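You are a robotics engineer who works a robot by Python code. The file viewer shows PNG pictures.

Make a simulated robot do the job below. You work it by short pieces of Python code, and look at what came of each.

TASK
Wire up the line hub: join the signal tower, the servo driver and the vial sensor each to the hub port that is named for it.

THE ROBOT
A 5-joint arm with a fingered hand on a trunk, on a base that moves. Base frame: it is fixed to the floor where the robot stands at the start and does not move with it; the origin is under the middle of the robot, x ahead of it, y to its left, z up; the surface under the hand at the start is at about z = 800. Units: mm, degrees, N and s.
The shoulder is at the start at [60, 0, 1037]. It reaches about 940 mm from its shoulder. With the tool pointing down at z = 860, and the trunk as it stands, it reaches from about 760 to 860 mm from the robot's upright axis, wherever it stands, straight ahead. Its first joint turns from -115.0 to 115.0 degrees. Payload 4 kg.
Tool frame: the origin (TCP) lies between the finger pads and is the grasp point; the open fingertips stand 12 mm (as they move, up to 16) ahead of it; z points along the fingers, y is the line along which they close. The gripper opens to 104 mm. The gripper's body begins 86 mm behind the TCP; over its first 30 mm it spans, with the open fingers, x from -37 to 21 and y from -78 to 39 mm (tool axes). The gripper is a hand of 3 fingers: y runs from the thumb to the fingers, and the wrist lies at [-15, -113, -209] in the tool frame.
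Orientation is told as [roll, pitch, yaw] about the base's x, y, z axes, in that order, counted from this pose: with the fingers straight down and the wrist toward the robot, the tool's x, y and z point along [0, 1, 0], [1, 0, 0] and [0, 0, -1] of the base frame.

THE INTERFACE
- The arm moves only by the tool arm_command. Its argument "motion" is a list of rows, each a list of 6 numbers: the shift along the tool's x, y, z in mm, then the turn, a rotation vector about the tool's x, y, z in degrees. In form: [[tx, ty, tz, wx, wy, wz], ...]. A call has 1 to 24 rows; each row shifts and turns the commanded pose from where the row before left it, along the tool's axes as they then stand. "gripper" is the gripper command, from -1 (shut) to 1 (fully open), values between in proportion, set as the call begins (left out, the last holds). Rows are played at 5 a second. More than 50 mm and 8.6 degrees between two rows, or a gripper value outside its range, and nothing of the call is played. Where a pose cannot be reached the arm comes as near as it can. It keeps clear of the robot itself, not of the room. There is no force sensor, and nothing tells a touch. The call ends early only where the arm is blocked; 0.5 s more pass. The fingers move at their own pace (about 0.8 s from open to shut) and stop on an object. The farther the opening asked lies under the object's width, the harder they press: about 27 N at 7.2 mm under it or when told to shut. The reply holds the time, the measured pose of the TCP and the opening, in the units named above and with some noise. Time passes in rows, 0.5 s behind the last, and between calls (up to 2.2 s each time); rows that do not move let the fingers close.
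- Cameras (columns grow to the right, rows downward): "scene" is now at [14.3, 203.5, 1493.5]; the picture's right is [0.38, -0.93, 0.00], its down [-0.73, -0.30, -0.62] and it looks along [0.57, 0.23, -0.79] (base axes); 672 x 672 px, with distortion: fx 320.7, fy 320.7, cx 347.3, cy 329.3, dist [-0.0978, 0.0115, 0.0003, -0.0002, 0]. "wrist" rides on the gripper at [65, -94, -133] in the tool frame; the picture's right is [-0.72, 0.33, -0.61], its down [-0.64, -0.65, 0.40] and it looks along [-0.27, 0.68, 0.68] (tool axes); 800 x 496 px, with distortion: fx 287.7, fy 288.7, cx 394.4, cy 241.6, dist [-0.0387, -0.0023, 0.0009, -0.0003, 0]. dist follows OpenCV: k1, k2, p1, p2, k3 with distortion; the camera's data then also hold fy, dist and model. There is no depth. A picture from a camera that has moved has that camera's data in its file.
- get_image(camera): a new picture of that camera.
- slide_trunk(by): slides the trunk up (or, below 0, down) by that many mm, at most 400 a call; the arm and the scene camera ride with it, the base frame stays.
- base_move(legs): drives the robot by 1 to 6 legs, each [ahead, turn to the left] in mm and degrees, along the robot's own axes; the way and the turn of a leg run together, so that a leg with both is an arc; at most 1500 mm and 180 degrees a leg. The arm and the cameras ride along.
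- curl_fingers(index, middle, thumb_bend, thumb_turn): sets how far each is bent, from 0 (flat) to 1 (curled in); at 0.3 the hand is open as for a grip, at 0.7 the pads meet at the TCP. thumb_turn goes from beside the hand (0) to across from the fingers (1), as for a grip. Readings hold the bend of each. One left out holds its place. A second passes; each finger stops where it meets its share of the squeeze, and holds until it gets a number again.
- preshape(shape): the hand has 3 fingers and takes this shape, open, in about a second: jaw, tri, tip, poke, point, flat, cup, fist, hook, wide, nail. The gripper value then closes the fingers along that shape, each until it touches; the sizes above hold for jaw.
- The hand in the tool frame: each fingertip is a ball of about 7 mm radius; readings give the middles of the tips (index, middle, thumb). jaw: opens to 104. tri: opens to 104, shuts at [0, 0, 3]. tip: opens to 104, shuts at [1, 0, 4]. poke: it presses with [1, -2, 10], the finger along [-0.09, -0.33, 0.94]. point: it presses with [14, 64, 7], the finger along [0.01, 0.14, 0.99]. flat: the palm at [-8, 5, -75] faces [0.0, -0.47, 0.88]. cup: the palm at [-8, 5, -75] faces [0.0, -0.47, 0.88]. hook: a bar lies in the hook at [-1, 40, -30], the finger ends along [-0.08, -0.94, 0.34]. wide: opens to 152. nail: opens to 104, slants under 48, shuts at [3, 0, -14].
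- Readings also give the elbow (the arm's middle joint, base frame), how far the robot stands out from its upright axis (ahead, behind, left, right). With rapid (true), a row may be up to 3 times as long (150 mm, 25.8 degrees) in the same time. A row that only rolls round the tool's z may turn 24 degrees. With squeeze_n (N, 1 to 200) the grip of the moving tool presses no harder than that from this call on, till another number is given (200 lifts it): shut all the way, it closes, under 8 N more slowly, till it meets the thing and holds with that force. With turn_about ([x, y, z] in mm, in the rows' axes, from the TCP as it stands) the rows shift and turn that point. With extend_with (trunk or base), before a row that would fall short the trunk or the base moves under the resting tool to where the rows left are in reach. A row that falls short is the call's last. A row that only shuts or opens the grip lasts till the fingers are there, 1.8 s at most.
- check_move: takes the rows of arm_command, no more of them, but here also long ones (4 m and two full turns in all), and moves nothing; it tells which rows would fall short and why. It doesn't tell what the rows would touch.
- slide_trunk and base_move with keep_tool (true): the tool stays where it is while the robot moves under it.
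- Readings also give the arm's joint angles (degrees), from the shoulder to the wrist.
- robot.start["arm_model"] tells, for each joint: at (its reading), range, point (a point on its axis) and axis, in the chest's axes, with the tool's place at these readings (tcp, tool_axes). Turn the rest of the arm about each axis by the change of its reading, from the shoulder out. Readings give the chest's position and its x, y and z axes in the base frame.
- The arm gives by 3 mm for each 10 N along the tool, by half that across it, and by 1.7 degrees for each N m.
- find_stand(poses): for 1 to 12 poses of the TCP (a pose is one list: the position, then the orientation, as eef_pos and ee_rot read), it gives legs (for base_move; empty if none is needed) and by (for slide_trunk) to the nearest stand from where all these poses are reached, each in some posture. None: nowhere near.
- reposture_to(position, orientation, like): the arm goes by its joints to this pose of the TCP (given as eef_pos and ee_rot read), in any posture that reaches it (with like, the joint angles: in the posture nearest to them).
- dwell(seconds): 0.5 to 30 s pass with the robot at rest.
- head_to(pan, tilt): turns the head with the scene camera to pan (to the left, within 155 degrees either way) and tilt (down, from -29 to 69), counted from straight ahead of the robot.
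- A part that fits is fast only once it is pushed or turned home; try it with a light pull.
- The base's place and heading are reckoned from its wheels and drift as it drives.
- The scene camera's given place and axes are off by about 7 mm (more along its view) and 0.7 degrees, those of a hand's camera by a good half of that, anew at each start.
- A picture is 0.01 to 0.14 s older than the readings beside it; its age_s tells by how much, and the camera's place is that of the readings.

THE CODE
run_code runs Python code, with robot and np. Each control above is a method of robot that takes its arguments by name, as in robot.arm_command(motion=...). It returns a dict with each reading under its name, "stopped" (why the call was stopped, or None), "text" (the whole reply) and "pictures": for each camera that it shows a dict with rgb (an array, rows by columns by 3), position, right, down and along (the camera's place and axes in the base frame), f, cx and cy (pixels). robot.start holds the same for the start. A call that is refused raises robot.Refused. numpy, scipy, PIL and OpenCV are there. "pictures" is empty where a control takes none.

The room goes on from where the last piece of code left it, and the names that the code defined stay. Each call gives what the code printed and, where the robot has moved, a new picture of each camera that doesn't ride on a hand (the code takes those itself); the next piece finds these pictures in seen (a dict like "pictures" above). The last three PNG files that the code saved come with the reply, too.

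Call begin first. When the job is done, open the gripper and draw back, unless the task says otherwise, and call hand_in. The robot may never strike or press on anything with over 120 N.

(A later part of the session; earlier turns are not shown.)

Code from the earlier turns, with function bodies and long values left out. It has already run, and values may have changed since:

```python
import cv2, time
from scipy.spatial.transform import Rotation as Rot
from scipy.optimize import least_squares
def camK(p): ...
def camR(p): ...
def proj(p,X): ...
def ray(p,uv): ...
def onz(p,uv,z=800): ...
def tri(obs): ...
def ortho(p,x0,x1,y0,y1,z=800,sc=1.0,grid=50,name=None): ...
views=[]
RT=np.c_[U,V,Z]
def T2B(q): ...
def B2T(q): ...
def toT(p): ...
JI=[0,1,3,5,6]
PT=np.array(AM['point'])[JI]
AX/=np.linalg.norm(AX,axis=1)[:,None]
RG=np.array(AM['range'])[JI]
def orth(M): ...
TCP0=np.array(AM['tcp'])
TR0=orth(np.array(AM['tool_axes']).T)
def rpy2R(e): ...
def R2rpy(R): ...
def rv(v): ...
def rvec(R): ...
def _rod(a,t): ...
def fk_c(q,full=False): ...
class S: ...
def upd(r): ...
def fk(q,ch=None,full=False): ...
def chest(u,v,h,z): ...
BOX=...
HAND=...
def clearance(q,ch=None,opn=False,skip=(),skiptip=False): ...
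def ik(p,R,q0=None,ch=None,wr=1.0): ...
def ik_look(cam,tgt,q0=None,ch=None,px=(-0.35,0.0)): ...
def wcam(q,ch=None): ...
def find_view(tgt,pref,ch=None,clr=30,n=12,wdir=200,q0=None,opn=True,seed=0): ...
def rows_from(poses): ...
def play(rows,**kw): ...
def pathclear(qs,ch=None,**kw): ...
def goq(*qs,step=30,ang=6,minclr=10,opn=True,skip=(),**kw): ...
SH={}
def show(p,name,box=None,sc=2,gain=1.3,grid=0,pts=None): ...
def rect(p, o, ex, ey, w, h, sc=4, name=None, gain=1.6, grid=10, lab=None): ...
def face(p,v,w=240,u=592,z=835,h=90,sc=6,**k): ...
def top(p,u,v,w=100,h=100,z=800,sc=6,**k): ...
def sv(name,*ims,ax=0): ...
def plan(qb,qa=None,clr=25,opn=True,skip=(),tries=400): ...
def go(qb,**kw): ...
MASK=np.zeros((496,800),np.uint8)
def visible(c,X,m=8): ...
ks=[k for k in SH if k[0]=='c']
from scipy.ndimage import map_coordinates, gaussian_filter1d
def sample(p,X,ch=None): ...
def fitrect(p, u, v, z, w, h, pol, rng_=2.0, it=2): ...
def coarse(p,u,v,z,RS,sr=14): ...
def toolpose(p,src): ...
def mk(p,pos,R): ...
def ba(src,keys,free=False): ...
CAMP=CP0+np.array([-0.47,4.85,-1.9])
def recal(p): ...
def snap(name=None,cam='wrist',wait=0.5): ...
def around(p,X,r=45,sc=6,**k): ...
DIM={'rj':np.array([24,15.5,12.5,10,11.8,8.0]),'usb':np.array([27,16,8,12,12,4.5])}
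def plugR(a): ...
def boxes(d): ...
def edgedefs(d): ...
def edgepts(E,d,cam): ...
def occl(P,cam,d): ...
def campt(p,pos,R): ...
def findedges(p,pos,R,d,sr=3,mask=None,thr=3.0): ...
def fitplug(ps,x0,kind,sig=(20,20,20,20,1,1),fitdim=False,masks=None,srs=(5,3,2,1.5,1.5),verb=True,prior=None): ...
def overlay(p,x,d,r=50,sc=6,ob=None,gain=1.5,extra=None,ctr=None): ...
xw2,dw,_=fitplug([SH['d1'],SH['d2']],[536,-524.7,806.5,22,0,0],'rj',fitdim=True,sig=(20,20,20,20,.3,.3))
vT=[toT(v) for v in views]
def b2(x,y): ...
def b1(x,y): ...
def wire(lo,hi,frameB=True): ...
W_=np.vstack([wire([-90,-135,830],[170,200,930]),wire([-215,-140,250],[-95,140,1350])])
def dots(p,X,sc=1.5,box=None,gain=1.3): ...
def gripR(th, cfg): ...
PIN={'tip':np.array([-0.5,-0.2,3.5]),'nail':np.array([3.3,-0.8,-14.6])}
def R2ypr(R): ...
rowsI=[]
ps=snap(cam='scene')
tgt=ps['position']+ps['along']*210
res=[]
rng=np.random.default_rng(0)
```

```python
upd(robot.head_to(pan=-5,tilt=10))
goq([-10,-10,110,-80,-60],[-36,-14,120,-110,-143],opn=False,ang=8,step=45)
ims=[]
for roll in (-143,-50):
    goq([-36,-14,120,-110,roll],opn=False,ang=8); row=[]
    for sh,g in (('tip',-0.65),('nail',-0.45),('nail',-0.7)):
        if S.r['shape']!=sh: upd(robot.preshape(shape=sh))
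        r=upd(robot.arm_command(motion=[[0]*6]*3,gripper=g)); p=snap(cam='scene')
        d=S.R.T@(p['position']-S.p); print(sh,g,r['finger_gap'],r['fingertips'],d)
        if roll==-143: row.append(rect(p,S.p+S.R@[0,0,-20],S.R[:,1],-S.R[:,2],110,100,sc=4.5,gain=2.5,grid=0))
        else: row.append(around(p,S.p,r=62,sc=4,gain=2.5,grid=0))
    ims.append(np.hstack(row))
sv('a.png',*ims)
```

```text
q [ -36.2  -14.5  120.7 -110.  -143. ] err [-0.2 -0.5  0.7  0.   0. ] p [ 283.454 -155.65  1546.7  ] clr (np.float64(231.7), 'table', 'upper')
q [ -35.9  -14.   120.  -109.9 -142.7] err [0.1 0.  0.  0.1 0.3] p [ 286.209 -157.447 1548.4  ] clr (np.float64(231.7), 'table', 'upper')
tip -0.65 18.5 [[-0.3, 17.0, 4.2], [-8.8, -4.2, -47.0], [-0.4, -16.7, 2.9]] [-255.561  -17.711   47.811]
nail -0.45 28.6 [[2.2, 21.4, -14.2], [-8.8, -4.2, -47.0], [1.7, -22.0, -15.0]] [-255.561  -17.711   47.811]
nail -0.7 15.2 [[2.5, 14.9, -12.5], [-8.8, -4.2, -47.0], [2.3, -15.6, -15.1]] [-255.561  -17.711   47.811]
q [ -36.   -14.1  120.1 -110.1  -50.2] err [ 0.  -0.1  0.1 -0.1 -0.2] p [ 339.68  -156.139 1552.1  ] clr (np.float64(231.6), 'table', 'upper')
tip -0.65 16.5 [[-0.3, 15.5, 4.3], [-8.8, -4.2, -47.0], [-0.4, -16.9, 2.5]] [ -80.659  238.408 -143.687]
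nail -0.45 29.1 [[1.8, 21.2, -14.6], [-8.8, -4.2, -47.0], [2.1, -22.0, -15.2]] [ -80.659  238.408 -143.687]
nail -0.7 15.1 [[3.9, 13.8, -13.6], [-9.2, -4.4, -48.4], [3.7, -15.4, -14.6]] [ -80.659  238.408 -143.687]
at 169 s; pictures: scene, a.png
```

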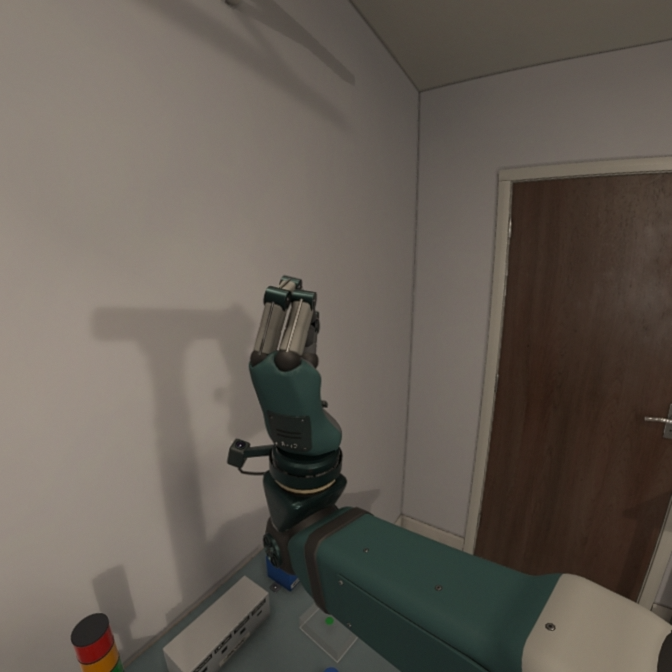

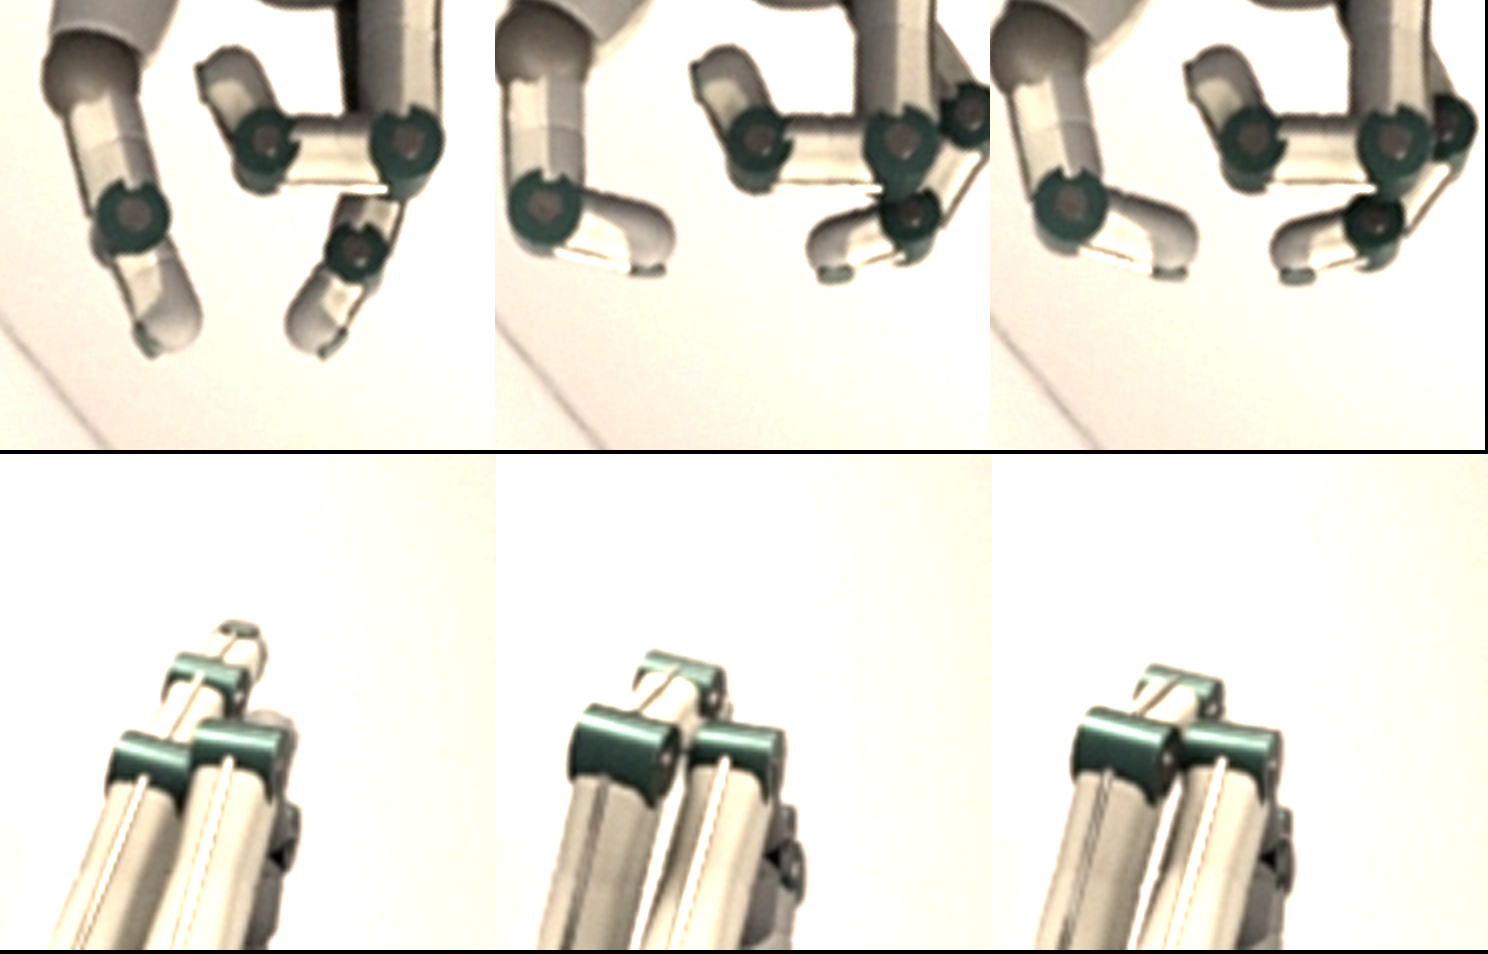

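```python
upd(robot.preshape(shape='tip')); upd(robot.head_to(pan=25,tilt=55))
goq([-10,-10,110,-80,-30],[0,5,115,-10,0],opn=False,ang=8,step=45,gripper=-0.4)
AT_=TR0.T@AX[4]; WT_=TR0.T@(PT[3]-TCP0); print(AT_,WT_)
HAND[:]=[([0,0,3],8),([0,-24,-20],11),([0,-36,-50],14),([0,-42,-80],24),([2,22,-12],9),([-10,4,-36],11),([-3,35,-36],14),([-3,28,-70],20),([-6,0,-100],30),([-8,-45,-110],32),([-10,-45,-140],42),([-12,-80,-170],48),([-15,-113,-209],58),([65,-90,-135],24),([35,-80,-145],20)]
BOX['clear'][1][2]=840
def grip_pose(x,th,cfg,back=3.0,up=1.5,pin=None):
    Rp=plugR(x[3:6]); R=Rp@gripR(th,cfg); c=np.array(x[:3])+Rp@[-back,0,up]
    return c-R@(PIN['tip'] if pin is None else pin),R
def standline(p,R,rev=False):
    a=R@AT_; ah=a[:2]/np.linalg.norm(a[:2])*(-1 if rev else 1); return (p+R@WT_)[:2],ah
def segd(p,a,b):
    a=np.array(a,float);b=np.array(b,float);t=np.clip((p-a)@(b-a)/((b-a)@(b-a)),0,1);return np.linalg.norm(p-a-t*(b-a))
def rectd(P,lo,hi): return np.linalg.norm(np.maximum(np.maximum(np.array(lo)-P,P-np.array(hi)),0),axis=-1)
COL=np.array([[x,y] for x in(-155,-100,-42) for y in np.linspace(-140,140,5)])
def standclr(u,v,h):
    p=np.array([u,v],float); c,s_=np.cos(np.radians(h)),np.sin(np.radians(h)); C=p+COL@np.array([[c,s_],[-s_,c]])
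    return min(segd(p,(310,-643),(690,-643))-20-315,segd(p,(310,405),(690,405))-20-315,rectd(p,(-2000,400),(110,1200))-315,745-u-315,v+1500-315,rectd(p,(-2500,-1500),(-550,-1050))-315,
        rectd(C,(230,-682),(748,445)).min(),rectd(C,(-2000,350),(128,1200)).min())
def sh2axis(sh,h): return sh-60*np.array([np.cos(np.radians(h)),np.sin(np.radians(h))])
def ikany(p,R,ch,rev=False,q0=None):
    # closed-form seed
    w,ah=standline(p,R,rev); hd=np.degrees(np.arctan2(ch[1][1,0],ch[1][0,0])); sh=ch[0]+ch[1]@PT[1]
    W=p+R@WT_; dv=W[:2]-sh[:2]; az=np.degrees(np.arctan2(dv[1],dv[0])); j1=-((az-hd+180)%360-180)
    D=min(np.linalg.norm(W-sh),690); el=np.degrees(np.arctan2(np.linalg.norm(dv),W[2]-sh[2])); half=np.degrees(np.arccos(D/697))
    a=R@AT_; pit=np.degrees(np.arctan2(a[:2]@dv/np.linalg.norm(dv),a[2]))%360
    j2=el-half-6; j3=2*half+12; j4=pit-j2-j3
    best=None
    for j5 in (-150,-90,-30,30,90,150):
        q=np.clip([j1,j2,j3,j4,j5],RG[:,0]+1,RG[:,1]-1); e=np.linalg.norm(rvec(fk(q,ch)[1].T@R))
        if best is None or e<best[0]: best=(e,q)
    return ik(p,R,best[1],ch)
PORT={'sensor':np.array([587.5,-566,840.4]),'servo':np.array([588,-416,840.4]),'tower':np.array([591,0,840.4])}
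for n,d in zip(('hSENSOR','hUPLINK','hTOWER','hSERVO'),(72,24,-24,-72)): PORT[n]=np.array([589.7-d*0.0057,-205.8+d,840.4])
def portpose(n,gap=0): return np.r_[PORT[n]-[12.6+gap,0,0],0.33,0,0]
def search2(xp,port,cfg,ths,dz=110,top_=6):
    out=[]
    for th in ths:
        pp,Rp=grip_pose(xp,th,cfg); pi,Ri=grip_pose(portpose(port),th,cfg)
        w1,a1=standline(pp,Rp); w2,a2=standline(pi,Ri)
        for d1 in range(260,660,20):
            for d2 in range(260,660,20):
                s1=w1-a1*d1; s2=w2-a2*d2; L=np.linalg.norm(s2-s1); h0=np.degrees(np.arctan2(*(s2-s1)[::-1]))
                for h in (h0,(h0+360)%360-180):
                    js=[abs((np.degrees(np.arctan2(a[1],a[0]))-h+180)%360-180) for a in(a1,a2)]
                    if max(js)>95: continue
                    A1=sh2axis(s1,h);A2=sh2axis(s2,h); c=min(standclr(*(A1+(A2-A1)*t),h) for t in(0,.5,1))
                    if c>25: out.append((L+0.5*abs(d1-430)+0.5*abs(d2-430)-2*min(c,60)+max(js),th,A1,A2,h,L,c,d1,d2))
    out.sort(key=lambda t:t[0]); seen_={}
    for o in out:
        if seen_.get(o[1],0)>=2: continue
        seen_[o[1]]=seen_.get(o[1],0)+1
        th,A1,A2,h=o[1:5]; r=[]
        for x,A in((xp,A1),(portpose(port),A2)):
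            ch=chest(A[0],A[1],h,1036+dz); q,e,er=ikany(*grip_pose(x,th,cfg),ch); r.append((q.round(),round(e,1),er.round(1),clearance(q,ch,skiptip=True)))
        print('th',th,'A1',A1.round(),'A2',A2.round(),'h',round(h),'L',round(o[5]),'clr',round(o[6]),o[7:]); print('    ',r[0]); print('    ',r[1])
search2(np.array([535.4,-524.3,808,23.1,0,0]),'sensor','A',(30,35,40,45))
print(S.base,standclr(*S.base))
```

```text
q [  0.    5.5 114.7 -10.2  -0.1] err [ 0.   0.5 -0.3 -0.2 -0.1] p [ 415.943 -518.973 1111.   ] clr (np.float64(231.6), 'table', 'upper')
[0.    0.602 0.799] [ -15.11  -113.422 -209.288]
th 40 A1 [ -68. -333.] A2 [ 104. -176.] h 42 L 233 clr 63 (420, 420)
     (array([ 69.,  57., 110., -39.,  54.]), np.float64(0.0), array([ 0., -0.,  0.]), (np.float64(24.2), 'table', 6))
     (array([ 91.,  52., 113., -37.,  54.]), np.float64(0.0), array([-0.,  0., -0.]), (np.float64(24.2), 'sensor', 6))
th 45 A1 [ -87. -358.] A2 [  79. -192.] h 45 L 235 clr 81 (420, 420)
     (array([ 69.,  59., 109., -44.,  59.]), np.float64(0.0), array([ 0., -0.,  0.]), (np.float64(21.7), 'table', 6))
     (array([ 92.,  54., 112., -41.,  59.]), np.float64(0.0), array([-0.,  0., -0.]), (np.float64(26.6), 'sensor', 6))
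th 40 A1 [ -89. -320.] A2 [ 101. -172.] h 38 L 241 clr 76 (440, 420)
     (array([ 64.,  58., 106., -37.,  54.]), np.float64(0.0), array([ 0., -0.,  0.]), (np.float64(24.1), 'table', 6))
     (array([ 87.,  52., 113., -37.,  54.]), np.float64(0.0), array([ 0., -0.,  0.]), (np.float64(24.2), 'sensor', 6))
th 45 A1 [-108. -347.] A2 [  76. -188.] h 41 L 243 clr 95 (440, 420)
     (array([ 64.,  60., 105., -41.,  59.]), np.float64(0.0), array([ 0., -0.,  0.]), (np.float64(21.7), 'table', 6))
     (array([ 87.,  54., 112., -41.,  59.]), np.float64(0.0), array([ 0., -0.,  0.]), (np.float64(26.6), 'sensor', 6))
th 35 A1 [ -67. -290.] A2 [ 131. -155.] h 34 L 240 clr 54 (440, 420)
     (array([ 64.,  56., 107., -32.,  49.]), np.float64(0.0), array([ 0., -0.,  0.]), (np.float64(26.4), 'table', 6))
     (array([ 87.,  50., 114., -33.,  49.]), np.float64(0.0), array([ 0., -0.,  0.]), (np.float64(21.6), 'sensor', 6))
th 35 A1 [ -70. -286.] A2 [ 141. -166.] h 30 L 242 clr 56 (440, 400)
     (array([ 59.,  56., 107., -32.,  49.]), np.float64(0.0), array([ 0., -0.,  0.]), (np.float64(26.4), 'table', 6))
     (array([ 82.,  48., 118., -35.,  49.]), np.float64(0.0), array([ 0., -0.,  0.]), (np.float64(21.6), 'sensor', 6))
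th 30 A1 [ -78. -227.] A2 [ 163. -128.] h 22 L 260 clr 53 (480, 420)
     (array([ 56.,  57.,  99., -23.,  44.]), np.float64(0.0), array([ 0., -0.,  0.]), (np.float64(28.5), 'table', 6))
     (array([ 79.,  48., 114., -29.,  44.]), np.float64(0.0), array([ 0., -0.,  0.]), (np.float64(18.8), 'sensor', 6))
th 30 A1 [ -94. -217.] A2 [ 152. -112.] h 23 L 267 clr 62 (500, 440)
     (array([ 56.,  59.,  95., -20.,  44.]), np.float64(0.0), array([ 0., -0.,  0.]), (np.float64(28.5), 'table', 6))
     (array([ 79.,  49., 110., -26.,  44.]), np.float64(0.0), array([ 0., -0.,  0.]), (np.float64(18.8), 'sensor', 6))
[  1.661  -2.506 -52.65 ] 87.50616953036291
at 175 s; pictures: scene
```

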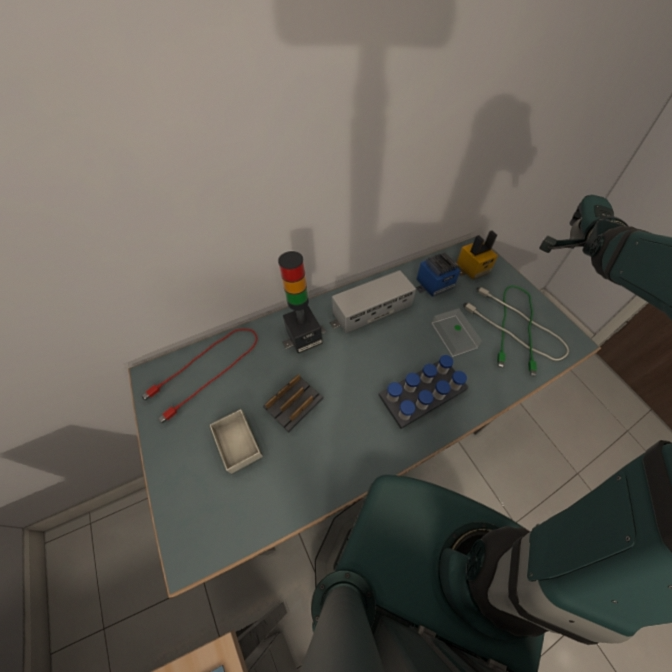

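```python
def pickviews(X,n,Dmax=240,cond=None,clr=28,N=40000,seed=0,m=20,opn=False):
    X=np.array(X,float); rng=np.random.default_rng(seed); cand=[]; ctr=X.mean(0)
    sh=S.cp+S.cR@PT[1]; az=np.degrees(np.arctan2(*(ctr-sh)[1::-1])); j1=S.base[2]-az
    for k in range(N):
        q=np.array([j1+rng.uniform(-25,25),rng.uniform(5,95),rng.uniform(25,142),rng.uniform(-90,60),rng.uniform(-130,110)])
        if abs(q[0])>108 or not 80<q[1]+q[2]+q[3]<190: continue
        p,R=fk(q)
        if not(825<p[2]<1020) or np.linalg.norm(p-ctr)>230: continue
        c=wcam(q); d=ctr-c['position']; D=np.linalg.norm(d)
        if D>Dmax or (cond and not cond(d/D)) or not visible(c,X,m).all(): continue
        if clearance(q,opn=opn)[0]<clr: continue
        cand.append((q,c['position'],R,D))
    cand.sort(key=lambda c:c[3]); sel=[cand[0]]
    for k in range(n-1):
        dd=[min(np.linalg.norm(c[1]-s_[1])+0.5*np.linalg.norm(rvec(c[2].T@s_[2])) for s_ in sel)-0.7*c[3] for c in cand]
        sel.append(cand[int(np.argmax(dd))])
    sel.sort(key=lambda c:c[0][4]); print(len(cand),[(c[1].round(),round(c[3])) for c in sel]); return [c[0] for c in sel]
qs=pickviews([[588,-385,850],[588,-600,850],[588,-385,805],[588,-600,805],[503,-447,806],[535,-524,806]],4,cond=lambda d:d[0]>0.35,N=90000)
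for i,q in enumerate(qs): go(q,opn=False); snap('e%d'%i)
sv('a.png',*[face(SH['e%d'%i],-490,u=588,w=260,h=80,sc=4.5) for i in range(4)])
sv('b.png',*[np.hstack([around(SH['e%d'%i],X,r=45,sc=4) for i in range(4) if around(SH['e%d'%i],X,r=45,sc=4).shape[0]==360]) for X in([540,-522,806],[508,-445,806])])
```

```text
8 [(array([ 380., -431.,  938.]), 227), (array([ 360., -389.,  885.]), 238), (array([ 469., -421.,  994.]), 210), (array([ 447., -344.,  933.]), 219)]
q [ -12.2   36.6  109.1  -28.9 -128.8] err [ 0.047 -0.416  0.241 -0.01  -0.214] p [ 528.297 -515.371  917.5  ] clr (np.float64(29.2), 'servo', 6)
q [ -11.9   38.3  120.4  -60.8 -106.2] err [-0.123  0.004 -0.076  0.06   0.119] p [ 493.168 -490.605  927.3  ] clr (np.float64(29.8), 'servo', 6)
q [-4.  43.7 83.2 32.  -3.4] err [ 0.04   0.166 -0.071 -0.057  0.077] p [ 455.433 -503.301  841.7  ] clr (np.float64(29.1), 'clear', 13)
q [ -7.8  38.3 114.2 -44.6  -1. ] err [ 0.021 -0.237  0.142  0.229 -0.074] p [ 507.653 -495.904  877.5  ] clr (np.float64(29.6), 'table', 0)
at 191 s; pictures: scene, a.png, b.png
```

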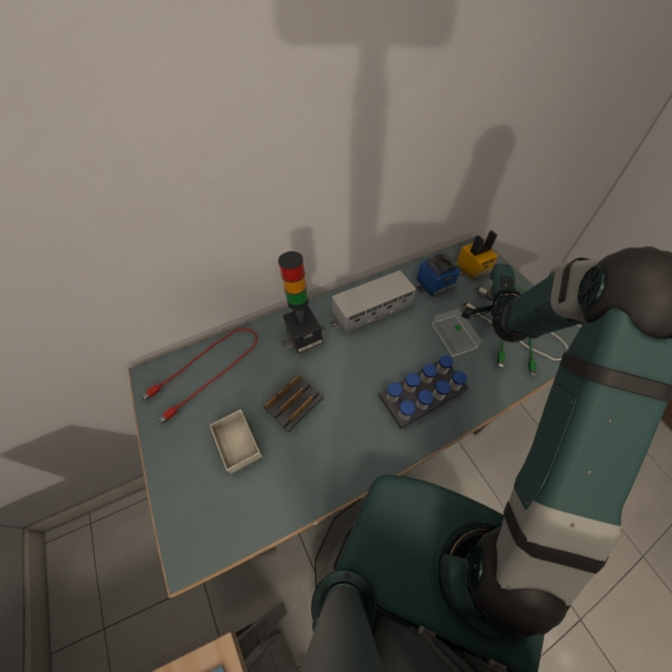

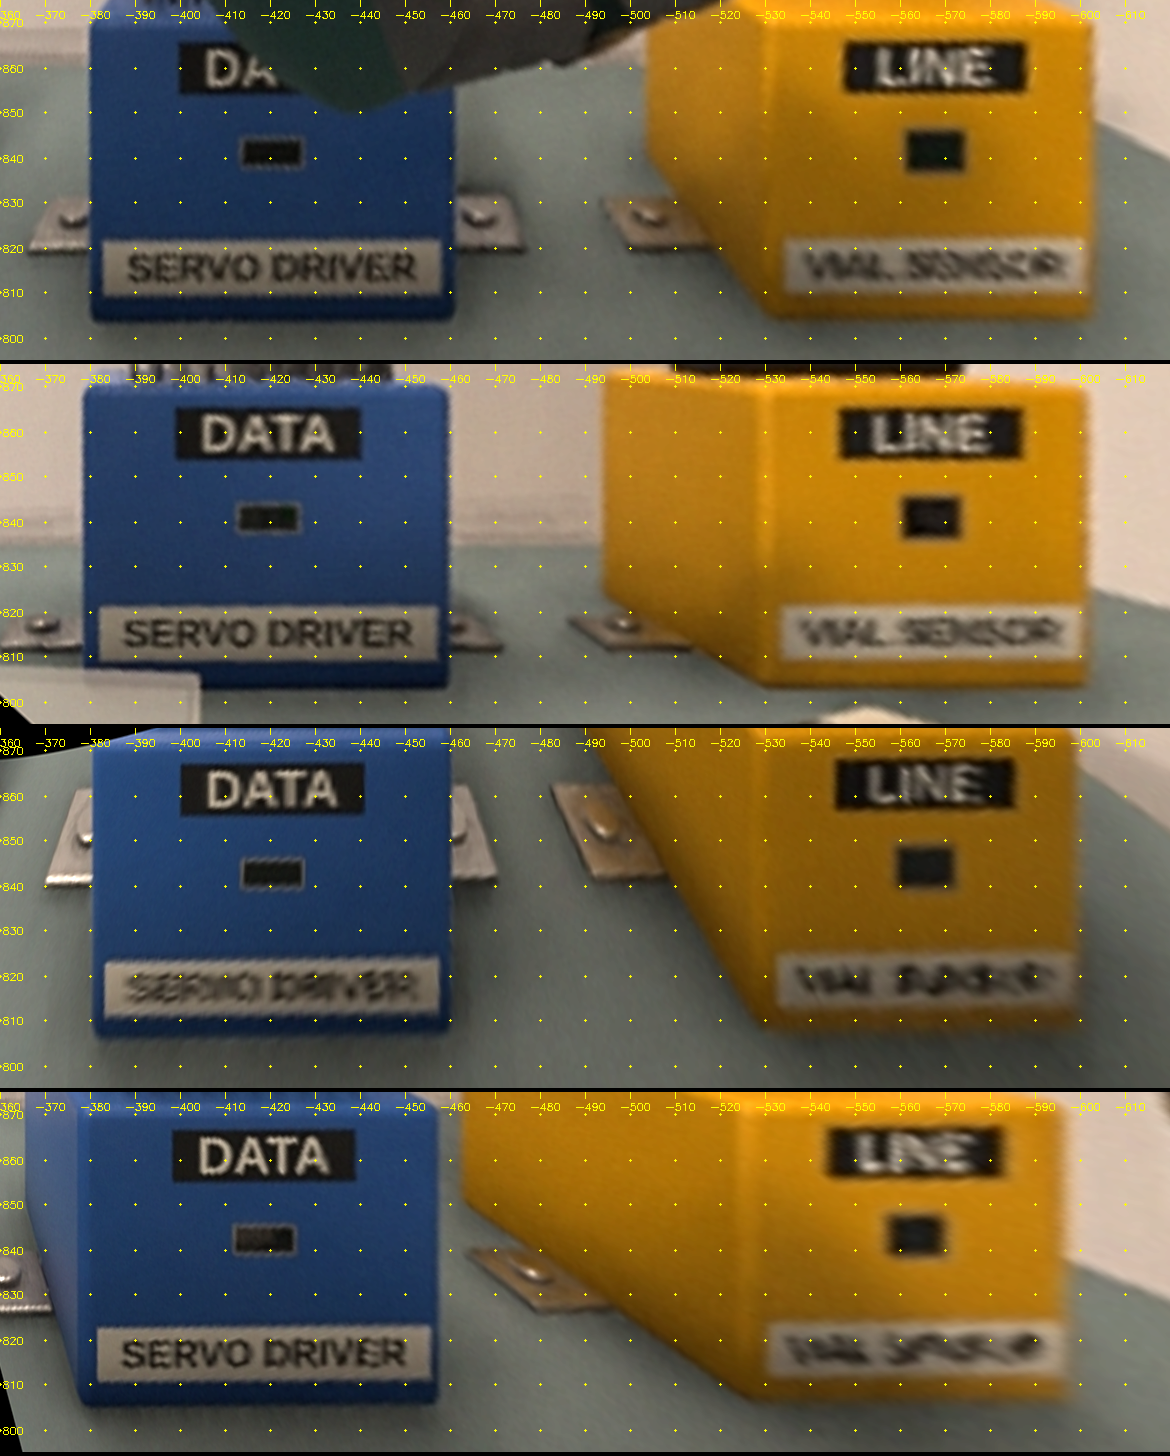

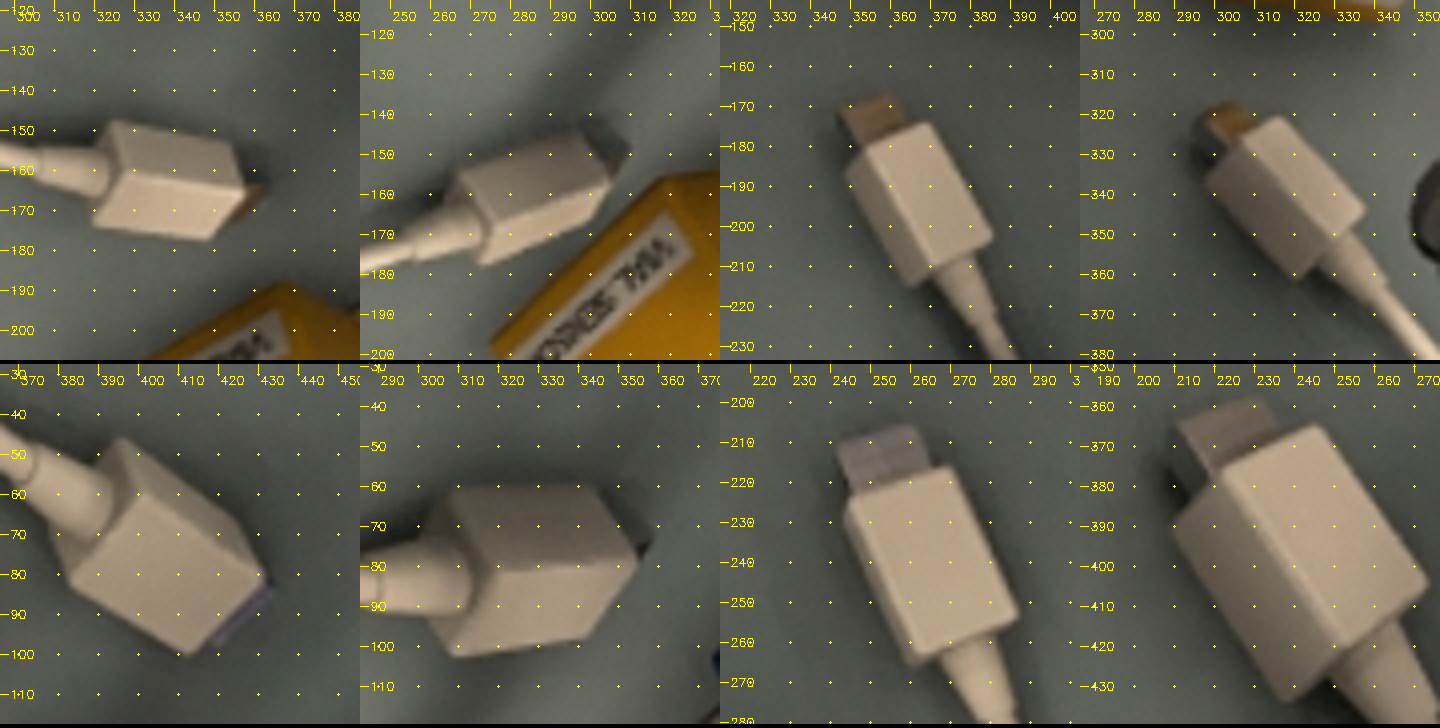

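```python
G_=(1/3,1/3,1/3)
DEV={'hub':dict(o=np.array([589.7,-205.8,840.4]),yaw=0.33,R=[(72,0,13.1,9.1,1,G_),(24,0,13.1,9.1,1,G_),(-24,0,13.1,9.1,1,G_),(-72,0,13.4,5.75,1,G_)]+[(d,19,41.6,11.7,1,G_) for d in (72,24,-24,-72)]+[(0,-25.9,79.6,12,-1,G_)]),
 'servo':dict(o=np.array([590.5,-420,840.4]),yaw=0.33,R=[(0,0,13.4,5.75,1,G_),(0,19,41.6,11.7,1,(0,.3,.7)),(0,-25.9,75.7,12,-1,(.7,.3,0))]),
 'sensor':dict(o=np.array([591.5,-569.5,840.4]),yaw=0.33,R=[(0,0,13.1,9.1,1,(.6,.4,0)),(0,19,41.6,11.7,1,(.6,.4,0)),(0,-25.9,67,12,-1,(0,0,1))]),
 'tower':dict(o=np.array([588.5,0,840.4]),yaw=0.33,R=[(0,0,13.1,9.1,1,G_),(0,-25.9,64.5,12,-1,G_)])}
def devpts(name):
    out=[]
    for j,(dv,dz,w,h,pol,ch) in enumerate(DEV[name]['R']):
        for ax,sg in ((1,1),(1,-1),(2,1),(2,-1)):
            L=h if ax==1 else w; n=max(3,min(12,int(L/1.5)))
            for a in np.linspace(-L/2+1.4,L/2-1.4,n):
                X=np.array([0,dv,dz],float); X[ax]+=sg*(w if ax==1 else h)/2; X[3-ax]+=a; N=np.zeros(3);N[ax]=sg; T=np.zeros(3);T[3-ax]=1
                out.append((X,N,T,j))
    return [np.array([o[i] for o in out]) for i in range(4)]
def devedges(p,name,o,yaw,sr,mask=MASK):
    X,N,T,J=devpts(name); R=rv([0,0,yaw]); W=o+X@R.T
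    uv=proj(p,W); t=proj(p,W+T@R.T*.5)-uv; t/=np.linalg.norm(t,axis=1)[:,None]+1e-9; nn=np.c_[-t[:,1],t[:,0]]; dn=((proj(p,W+N@R.T*.5)-uv)*nn).sum(1); nn*=np.sign(dn)[:,None]
    H,Wd=p['rgb'].shape[:2]
    ok=(uv[:,0]>sr+3)&(uv[:,0]<Wd-sr-3)&(uv[:,1]>sr+3)&(uv[:,1]<H-sr-3)&(np.abs(dn)>0.22)
    if mask is not None:
        ii=np.clip(uv,0,[Wd-1,H-1]).round().astype(int); ok&=mask[ii[:,1],ii[:,0]]==0
    X,N,J,uv,t,nn=X[ok],N[ok],J[ok],uv[ok],t[ok],nn[ok]
    if len(X)==0: return X,uv,nn,np.zeros(0),N,J
    s_=np.arange(-sr-1,sr+1.01,0.1); Q=uv[:,None,None]+s_[None,:,None,None]*nn[:,None,None]+np.array([-1,0,1])[None,None,:,None]*t[:,None,None]
    g=np.stack([map_coordinates(p['rgb'][...,c].astype(float),[Q[...,1],Q[...,0]],order=1,mode='nearest').mean(2) for c in range(3)],-1)
    RR=DEV[name]['R']; g=(g*np.array([np.array(RR[j][5])*RR[j][4] for j in J])[:,None]).sum(2)
    d=gaussian_filter1d(g,5,axis=1,order=1,mode='nearest')*10; i=10+np.argmax((d*np.exp(-.5*(s_/sr)**2))[:,10:-10],axis=1); ar=np.arange(len(i))
    for _ in range(6): i=np.clip(i+(d[ar,i+1]>d[ar,i]).astype(int)-(d[ar,i-1]>d[ar,i]).astype(int),2,len(s_)-3)
    ok=(d[ar,i]>4)&(np.abs(s_[i])<sr-.05)
    return X[ok],(uv+s_[i][:,None]*nn)[ok],nn[ok],np.clip(d[ar,i]/15,.3,1)[ok],N[ok],J[ok]
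def rob(e,c): return np.sign(e)*np.sqrt(np.log1p((e/c)**2))*c
def mapdev(name,keys):
    D=DEV[name]; n=len(keys); nr=len(D['R']); x=np.r_[D['o'],D['yaw'],np.zeros(6*n),np.zeros(nr)]
    for sr in (5,3,2,1.5):
        cams=lambda y:[mk(SH[k],SH[k]['position']+y[4+6*i:7+6*i],rv(y[7+6*i:10+6*i])@camR(SH[k])) for i,k in enumerate(keys)]
        ob=[devedges(c,name,x[:3],x[3],sr) for c in cams(x)]
        def f(y):
            out=[y[4:4+6*n]/np.tile([.35]*3+[.07]*3,n),y[4+6*n:]/1.0]; R=rv([0,0,y[3]])
            for c,(X,m,nn,w,N,J) in zip(cams(y),ob):
                if len(X): out.append(w*rob(((proj(c,y[:3]+(X+N*np.abs(N[:,1:2])*y[4+6*n:][J][:,None]/2)@R.T)-m)*nn).sum(1)/.4,sr/1.5))
            return np.concatenate(out)
        o=least_squares(f,x); x=o.x
    print(name,x[:4],'dw',x[4+6*n:],'n',[len(e[0]) for e in ob],'rms',np.sqrt(np.mean(o.fun**2)),'sd',np.sqrt(np.diag(np.linalg.inv(o.jac.T@o.jac)))[:4]); print(x[4:4+6*n].reshape(-1,6)[:,:3].round(1).tolist())
    D['o']=x[:3];D['yaw']=x[3]; D['R']=[r[:2]+(r[2]+dw,)+r[3:] for r,dw in zip(D['R'],x[4+6*n:])]
ek=['e0','e1','e2','e3']
mapdev('hub',ks); mapdev('servo',ek); mapdev('sensor',ek); mapdev('tower',['t1','t2'])
xw2,dw,_=fitplug([SH[k] for k in ek],xw2,'rj',fitdim=True,sig=(20,20,20,20,3,3),masks=[MASK]*4)
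xw1,dw1,_=fitplug([SH[k] for k in ek],[505,-448,808,16,0,0],'rj',fitdim=True,sig=(20,20,20,20,3,3),masks=[MASK]*4)
sv('b.png',*[np.hstack([overlay(SH[k],x,d,r=45,sc=4) for k in ek]) for x,d in((xw2,dw),(xw1,dw1))])
```

```text
hub [ 590.062 -205.789  840.247    0.359] dw [-0.059 -0.023  0.001  0.096  0.207  0.169  0.156  0.122  0.365] n [298, 298, 287, 251, 246, 298, 298, 298, 292, 292, 287, 265, 298, 298] rms 0.33078210857303636 sd [0.107 0.112 0.108 0.026]
[[0.2, -0.4, -0.1], [0.2, -0.1, -0.1], [0.4, -0.0, -0.2], [0.3, -0.4, -0.1], [-0.3, -0.1, 0.2], [0.1, 0.4, -0.1], [-0.3, -0.3, -0.2], [-0.1, 0.2, -0.1], [0.1, 0.0, 0.2], [-0.3, 0.1, 0.2], [-0.4, 0.4, 0.4], [-0.2, 0.2, -0.1], [0.1, -0.1, 0.1], [0.4, 0.0, -0.1]]
servo [ 590.493 -420.204  840.141    0.506] dw [-0.59   0.141  0.261] n [74, 100, 100, 100] rms 0.46398851919495504 sd [0.289 0.218 0.227 0.1  ]
[[0.1, 0.0, 0.0], [0.2, -0.2, -0.2], [-0.0, 0.3, 0.3], [-0.3, -0.1, -0.2]]
sensor [ 591.518 -569.67   840.174    0.536] dw [ 0.079 -0.152  0.969] n [106, 106, 105, 105] rms 0.37180008343682636 sd [0.346 0.34  0.271 0.164]
[[0.1, 0.1, 0.1], [-0.0, -0.0, -0.0], [0.1, -0.0, 0.1], [-0.2, -0.1, -0.2]]
tower [586.658  -0.355 841.793   0.343] dw [-0.774 -0.   ] n [52, 52] rms 0.6141149804064694 sd [0.634 0.309 0.457 0.192]
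[[-0.0, 0.2, -0.0], [0.0, -0.2, 0.0]]
plug [ 535.057 -523.352  807.934   22.338    2.084   -1.693] sd [0.071 0.063 0.062 0.39  0.307 0.387] ('dim', array([25.509, 15.83 , 11.862,  9.189,  9.909,  5.583])) n [127, 134, 113, 121] rms 0.64
plug [ 505.113 -448.36   807.14    16.634    0.776   -1.189] sd [0.045 0.027 0.049 0.182 0.26  0.314] ('dim', array([25.652, 15.862, 12.214,  8.176, 10.563,  6.893])) n [96, 117, 101, 120] rms 0.65
at 191 s; pictures: b.png
```

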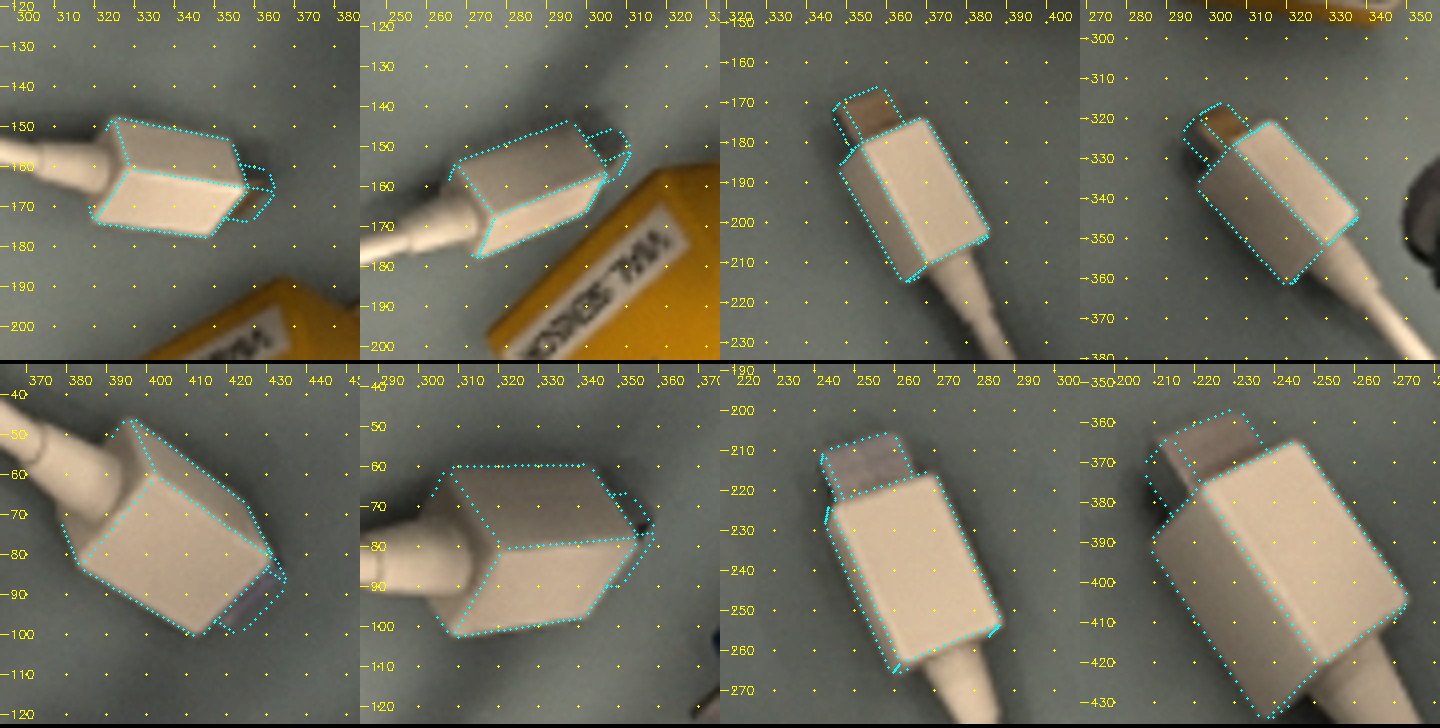

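```python
for n in DEV: DEV[n]['yaw']=0.36
DEV['tower']['o']=np.array([588.6,-0.6,840.2]); DEV['tower']['R'][0]=(0,0,12.7,8.7,1,G_); DEV['servo']['R'][0]=(0,0,12.9,5.4,1,G_)
for n in('servo','sensor','tower'): PORT[n]=DEV[n]['o']
for n,d in zip(('hSENSOR','hUPLINK','hTOWER','hSERVO'),(72,24,-24,-72)): PORT[n]=DEV['hub']['o']+rv([0,0,.36])@[0,d,0]
for n in ('hub','servo','sensor','towerb'): BOX[n][0][0]=588; 
BOX['table'][1][2]=801.6; ZT=801.6
DIM['rj']=np.array([25.5,15.9,12.0,10,11.8,7.6])
S.CR=np.eye(3); S.Ct=np.zeros(3)
def upd(r):
    if 'eef_pos' in r:
        M=S.CR@RT.T
        S.r=r; S.p=M@np.array(r['eef_pos'])+S.Ct; S.R=M@rpy2R(r['ee_rot']); S.q=np.array(r['joint angles'])[JI]
        S.cp=M@np.array(r['chest position'])+S.Ct; S.cR=M@orth(np.array(r['chest axes']).T)
        b=r['robot x, y, heading']; S.base=np.r_[S.cp[:2],np.degrees(np.arctan2(S.cR[1,0],S.cR[0,0]))]
    return r
def toT(p):
    q=dict(p); M=S.CR@RT.T
    for k in('right','down','along'): q[k]=M@np.array(p[k])
    q['position']=M@np.array(p['position'])+S.Ct
    return q
def wrap(a): return (a+180)%360-180
def legs_to(u,v,h,back=None,frm=None):
    b=S.base if frm is None else frm; d=np.array([u,v])-b[:2]; L=np.linalg.norm(d); a=np.degrees(np.arctan2(d[1],d[0]))
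    if L<2: return [[0,wrap(h-b[2])]]
    f=[[0,wrap(a-b[2])],[L,0],[0,wrap(h-a)]]; k=[[0,wrap(a+180-b[2])],[-L,0],[0,wrap(h-a-180)]]
    if back is None: back=abs(k[0][1])+abs(k[2][1])<abs(f[0][1])+abs(f[2][1])
    return k if back else f
def simlegs(legs,frm=None):
    b=np.array(S.base if frm is None else frm,float); out=[]
    for L,t in legs:
        n=int(max(abs(L)/20,abs(t)/4,1))+1
        for k in range(n):
            hm=np.radians(b[2]+t/n/2); b=b+[L/n*np.cos(hm),L/n*np.sin(hm),t/n]; out.append(b)
    return out
def drive(legs,minc=15,armc=25,**kw):
    legs=[[float(a),float(b)] for a,b in legs if abs(a)>0.5 or abs(b)>0.1]
    path=simlegs(legs); c=min(standclr(*b) for b in path); ca=min((clearance(S.q,chest(*b,S.cp[2])) for b in path),key=lambda t:t[0])
    print('legs',np.round(legs,1).tolist(),'base clr',round(c),'arm clr',ca)
    if c<minc or (ca[0]<armc and not kw.get('keep_tool')): raise Exception('too near')
    r=upd(robot.base_move(legs=legs,**kw)); print('stopped',r['stopped'],'base',S.base,'want',path[-1]); return r
go([0,5,125,-10,0],opn=False)
r=upd(robot.slide_trunk(by=110)); print(r['stopped'],S.cp,S.p)
r=drive(legs_to(-68,-333,42))
print(r['text'])
upd(robot.head_to(pan=-62,tilt=52));
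```

```text
q [ -0.1   5.1 125.  -10.1   0.1] err [-0.1  0.1  0.  -0.1  0.1] p [ 382.423 -473.732 1022.9  ] clr (np.float64(64.5), 'table', 0)
None [   0.626   -0.655 1146.2  ] [ 381.534 -475.04  1132.7  ]
legs [[0.0, 131.0], [-339.4, 0.0], [0.0, -36.3]] base clr 86 arm clr (np.float64(61.1), 'tower', 0)
stopped None base [ -56.693 -323.286   42.628] want [ -68. -333.   42.]
t: 204.3
eef_pos: [150.2, 363.3, 1133.3]
ee_rot: [0.1, -23.0, 95.2]
finger_gap: 31.6
shape: tip
bend: [0.58, 0.93, 0.58, 1.0]
fingertips: [[0.3, 22.7, 4.7], [-8.5, -4.6, -46.5], [0.2, -23.9, 2.2]]
joint angles: [-0.1, 5.1, 0.0, 125.1, 0.0, -10.1, 0.1]
elbow: [210.6, -117.7, 1478.5]
trunk travel left (down, up): [-660.0, 330.0]
robot x, y, heading: [223.4, -240.7, 95.2]
stands out: [643.0, 286.0, 326.0, 326.0]
chest position: [222.6, -241.2, 1146.2]
chest axes: [[-0.092, 0.9958, 0.0], [-0.9958, -0.092, -0.0001], [-0.0001, 0.0, 1.0]]
head pan, tilt: [25.0, 54.9]
at 206 s; pictures: scene
```

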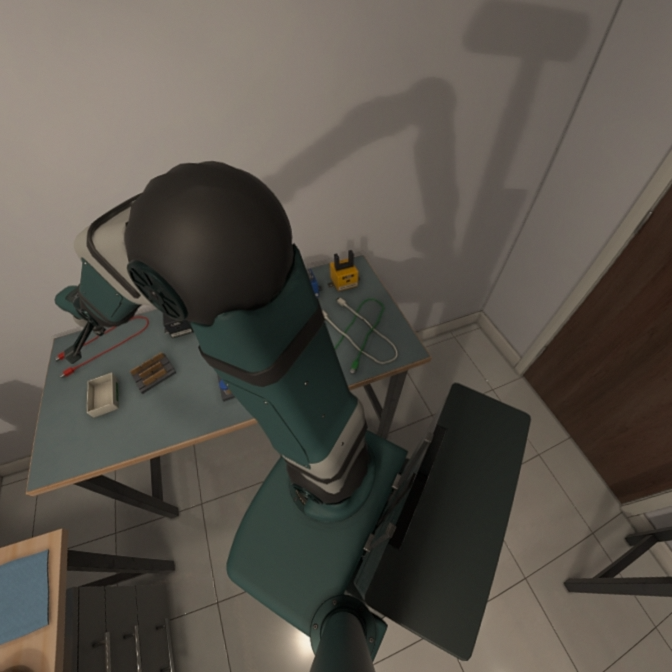

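```python
def corrcam(p,y,ctr):
    R=rv(y[3:6]); return mk(p,ctr+R@(p['position']-ctr)+y[:3],R@camR(p))
def coarse_loc(p,names,rng_=24,st=1.0,mask=MASK):
    g=p['rgb'].astype(np.float32); g=cv2.GaussianBlur(g,(0,0),0.8); best=[]
    A=[];B=[];C=[]
    for n in names:
        X,N,T,J=devpts(n); R=rv([0,0,DEV[n]['yaw']]); A.append(DEV[n]['o']+(X+N*1.1)@R.T); B.append(DEV[n]['o']+(X-N*1.1)@R.T); C.append([np.array(DEV[n]['R'][j][5])*DEV[n]['R'][j][4] for j in J])
    A=np.vstack(A);B=np.vstack(B);C=np.vstack(C); H,W=g.shape[:2]
    for du in np.arange(-rng_,rng_+.1,st):
        for dv in np.arange(-rng_,rng_+.1,st):
            a=proj(p,A-[du,dv,0]).round().astype(int); b=proj(p,B-[du,dv,0]).round().astype(int)
            ok=(np.minimum(a,b)>=0).all(1)&(np.maximum(a,b)<[W,H]).all(1); a=a[ok];b=b[ok]
            m=(mask[a[:,1],a[:,0]]==0) if mask is not None else 1
            best.append((np.sum(m*np.clip(((g[a[:,1],a[:,0]]-g[b[:,1],b[:,0]])*C[ok]).sum(1),-25,25)),du,dv))
    return max(best)
def loc(p,names,crs=0,sig=(30,30,.5,.1,.1,1.5),mask=MASK,verb=True):
    ctr=p['P'].copy() if 'P' in p else p['position'].copy(); y=np.zeros(6)
    if crs:
        b=coarse_loc(p,names,crs,mask=mask); y[:2]=b[1:]
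    for sr in (3,2,1.5,1.5):
        c=corrcam(p,y,ctr); ob=[devedges(c,n,DEV[n]['o'],DEV[n]['yaw'],sr,mask) for n in names]
        def f(y):
            c=corrcam(p,y,ctr); out=[y/np.array(sig)]
            for n,(X,m,nn,w,N,J) in zip(names,ob):
                if len(X): out.append(w*rob(((proj(c,DEV[n]['o']+X@rv([0,0,DEV[n]['yaw']]).T)-m)*nn).sum(1)/.5,sr/1.5))
            return np.concatenate(out)
        o=least_squares(f,y); y=o.x
    if verb: print('loc',y,'sd',np.sqrt(np.diag(np.linalg.inv(o.jac.T@o.jac))).round(2),'n',[len(e[0]) for e in ob],'rms',round(np.sqrt(np.mean(o.fun**2)),2))
    c=corrcam(p,y,ctr)
    if 'P' in p: c['P']=ctr+y[:3]; c['Rt']=rv(y[3:])@p['Rt']
    return c,y,ctr
def applycorr(y,ctr):
    R=rv([0,0,y[5]]); t=np.array([y[0],y[1],0]); c=np.array([ctr[0],ctr[1],0])
    S.CR=R@S.CR; S.Ct=c+R@(S.Ct-c)+t; upd(S.r); print('base now',S.base)
def devdots(names):
    return np.vstack([DEV[n]['o']+devpts(n)[0]@rv([0,0,DEV[n]['yaw']]).T for n in names])
def dots(p,X,sc=2,box=None,gain=1.3,rad=1):
    im=show(p,None,box,sc=sc,gain=gain); x0,y0=(box[:2] if box else (0,0))
    for a in proj(p,X): cv2.circle(im,(int(round((a[0]-x0+.5)*sc-.5)),int(round((a[1]-y0+.5)*sc-.5))),rad,(255,0,255),-1)
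    return im
ALL=['hub','servo','sensor','tower']
xw2=np.array([535.2,-523.6,807.6,22.6,0,0]); xw1=np.array([505.1,-448.4,807.6,16.6,0,0])
p_,R_=grip_pose(xw2,40,'A'); q,e,er=ikany(p_+[-35,0,55],R_,(S.cp,S.cR)); print(q,e,er,clearance(q))
go(q,opn=False); p=snap('w2a'); c,y,ctr=loc(p,ALL,crs=24)
sv('a.png',dots(c,devdots(ALL)))
```

```text
[ 72.029  45.643 121.899 -39.806  52.86 ] 0.0015218361937071004 [-1.035  0.582 -1.493] (np.float64(55.2), 'table', 0)
q [ 72.2  45.8 121.8 -39.8  52.8] err [ 0.171  0.157 -0.099  0.006 -0.06 ] p [ 494.489 -526.455  865.9  ] clr (np.float64(35.2), 'servo', 0)
loc [ 1.658  2.076  0.16   0.016  0.009 -1.956] sd [0.65 1.03 0.48 0.1  0.1  0.38] n [0, 26, 8, 0] rms 0.54
at 214 s; pictures: scene, a.png
```

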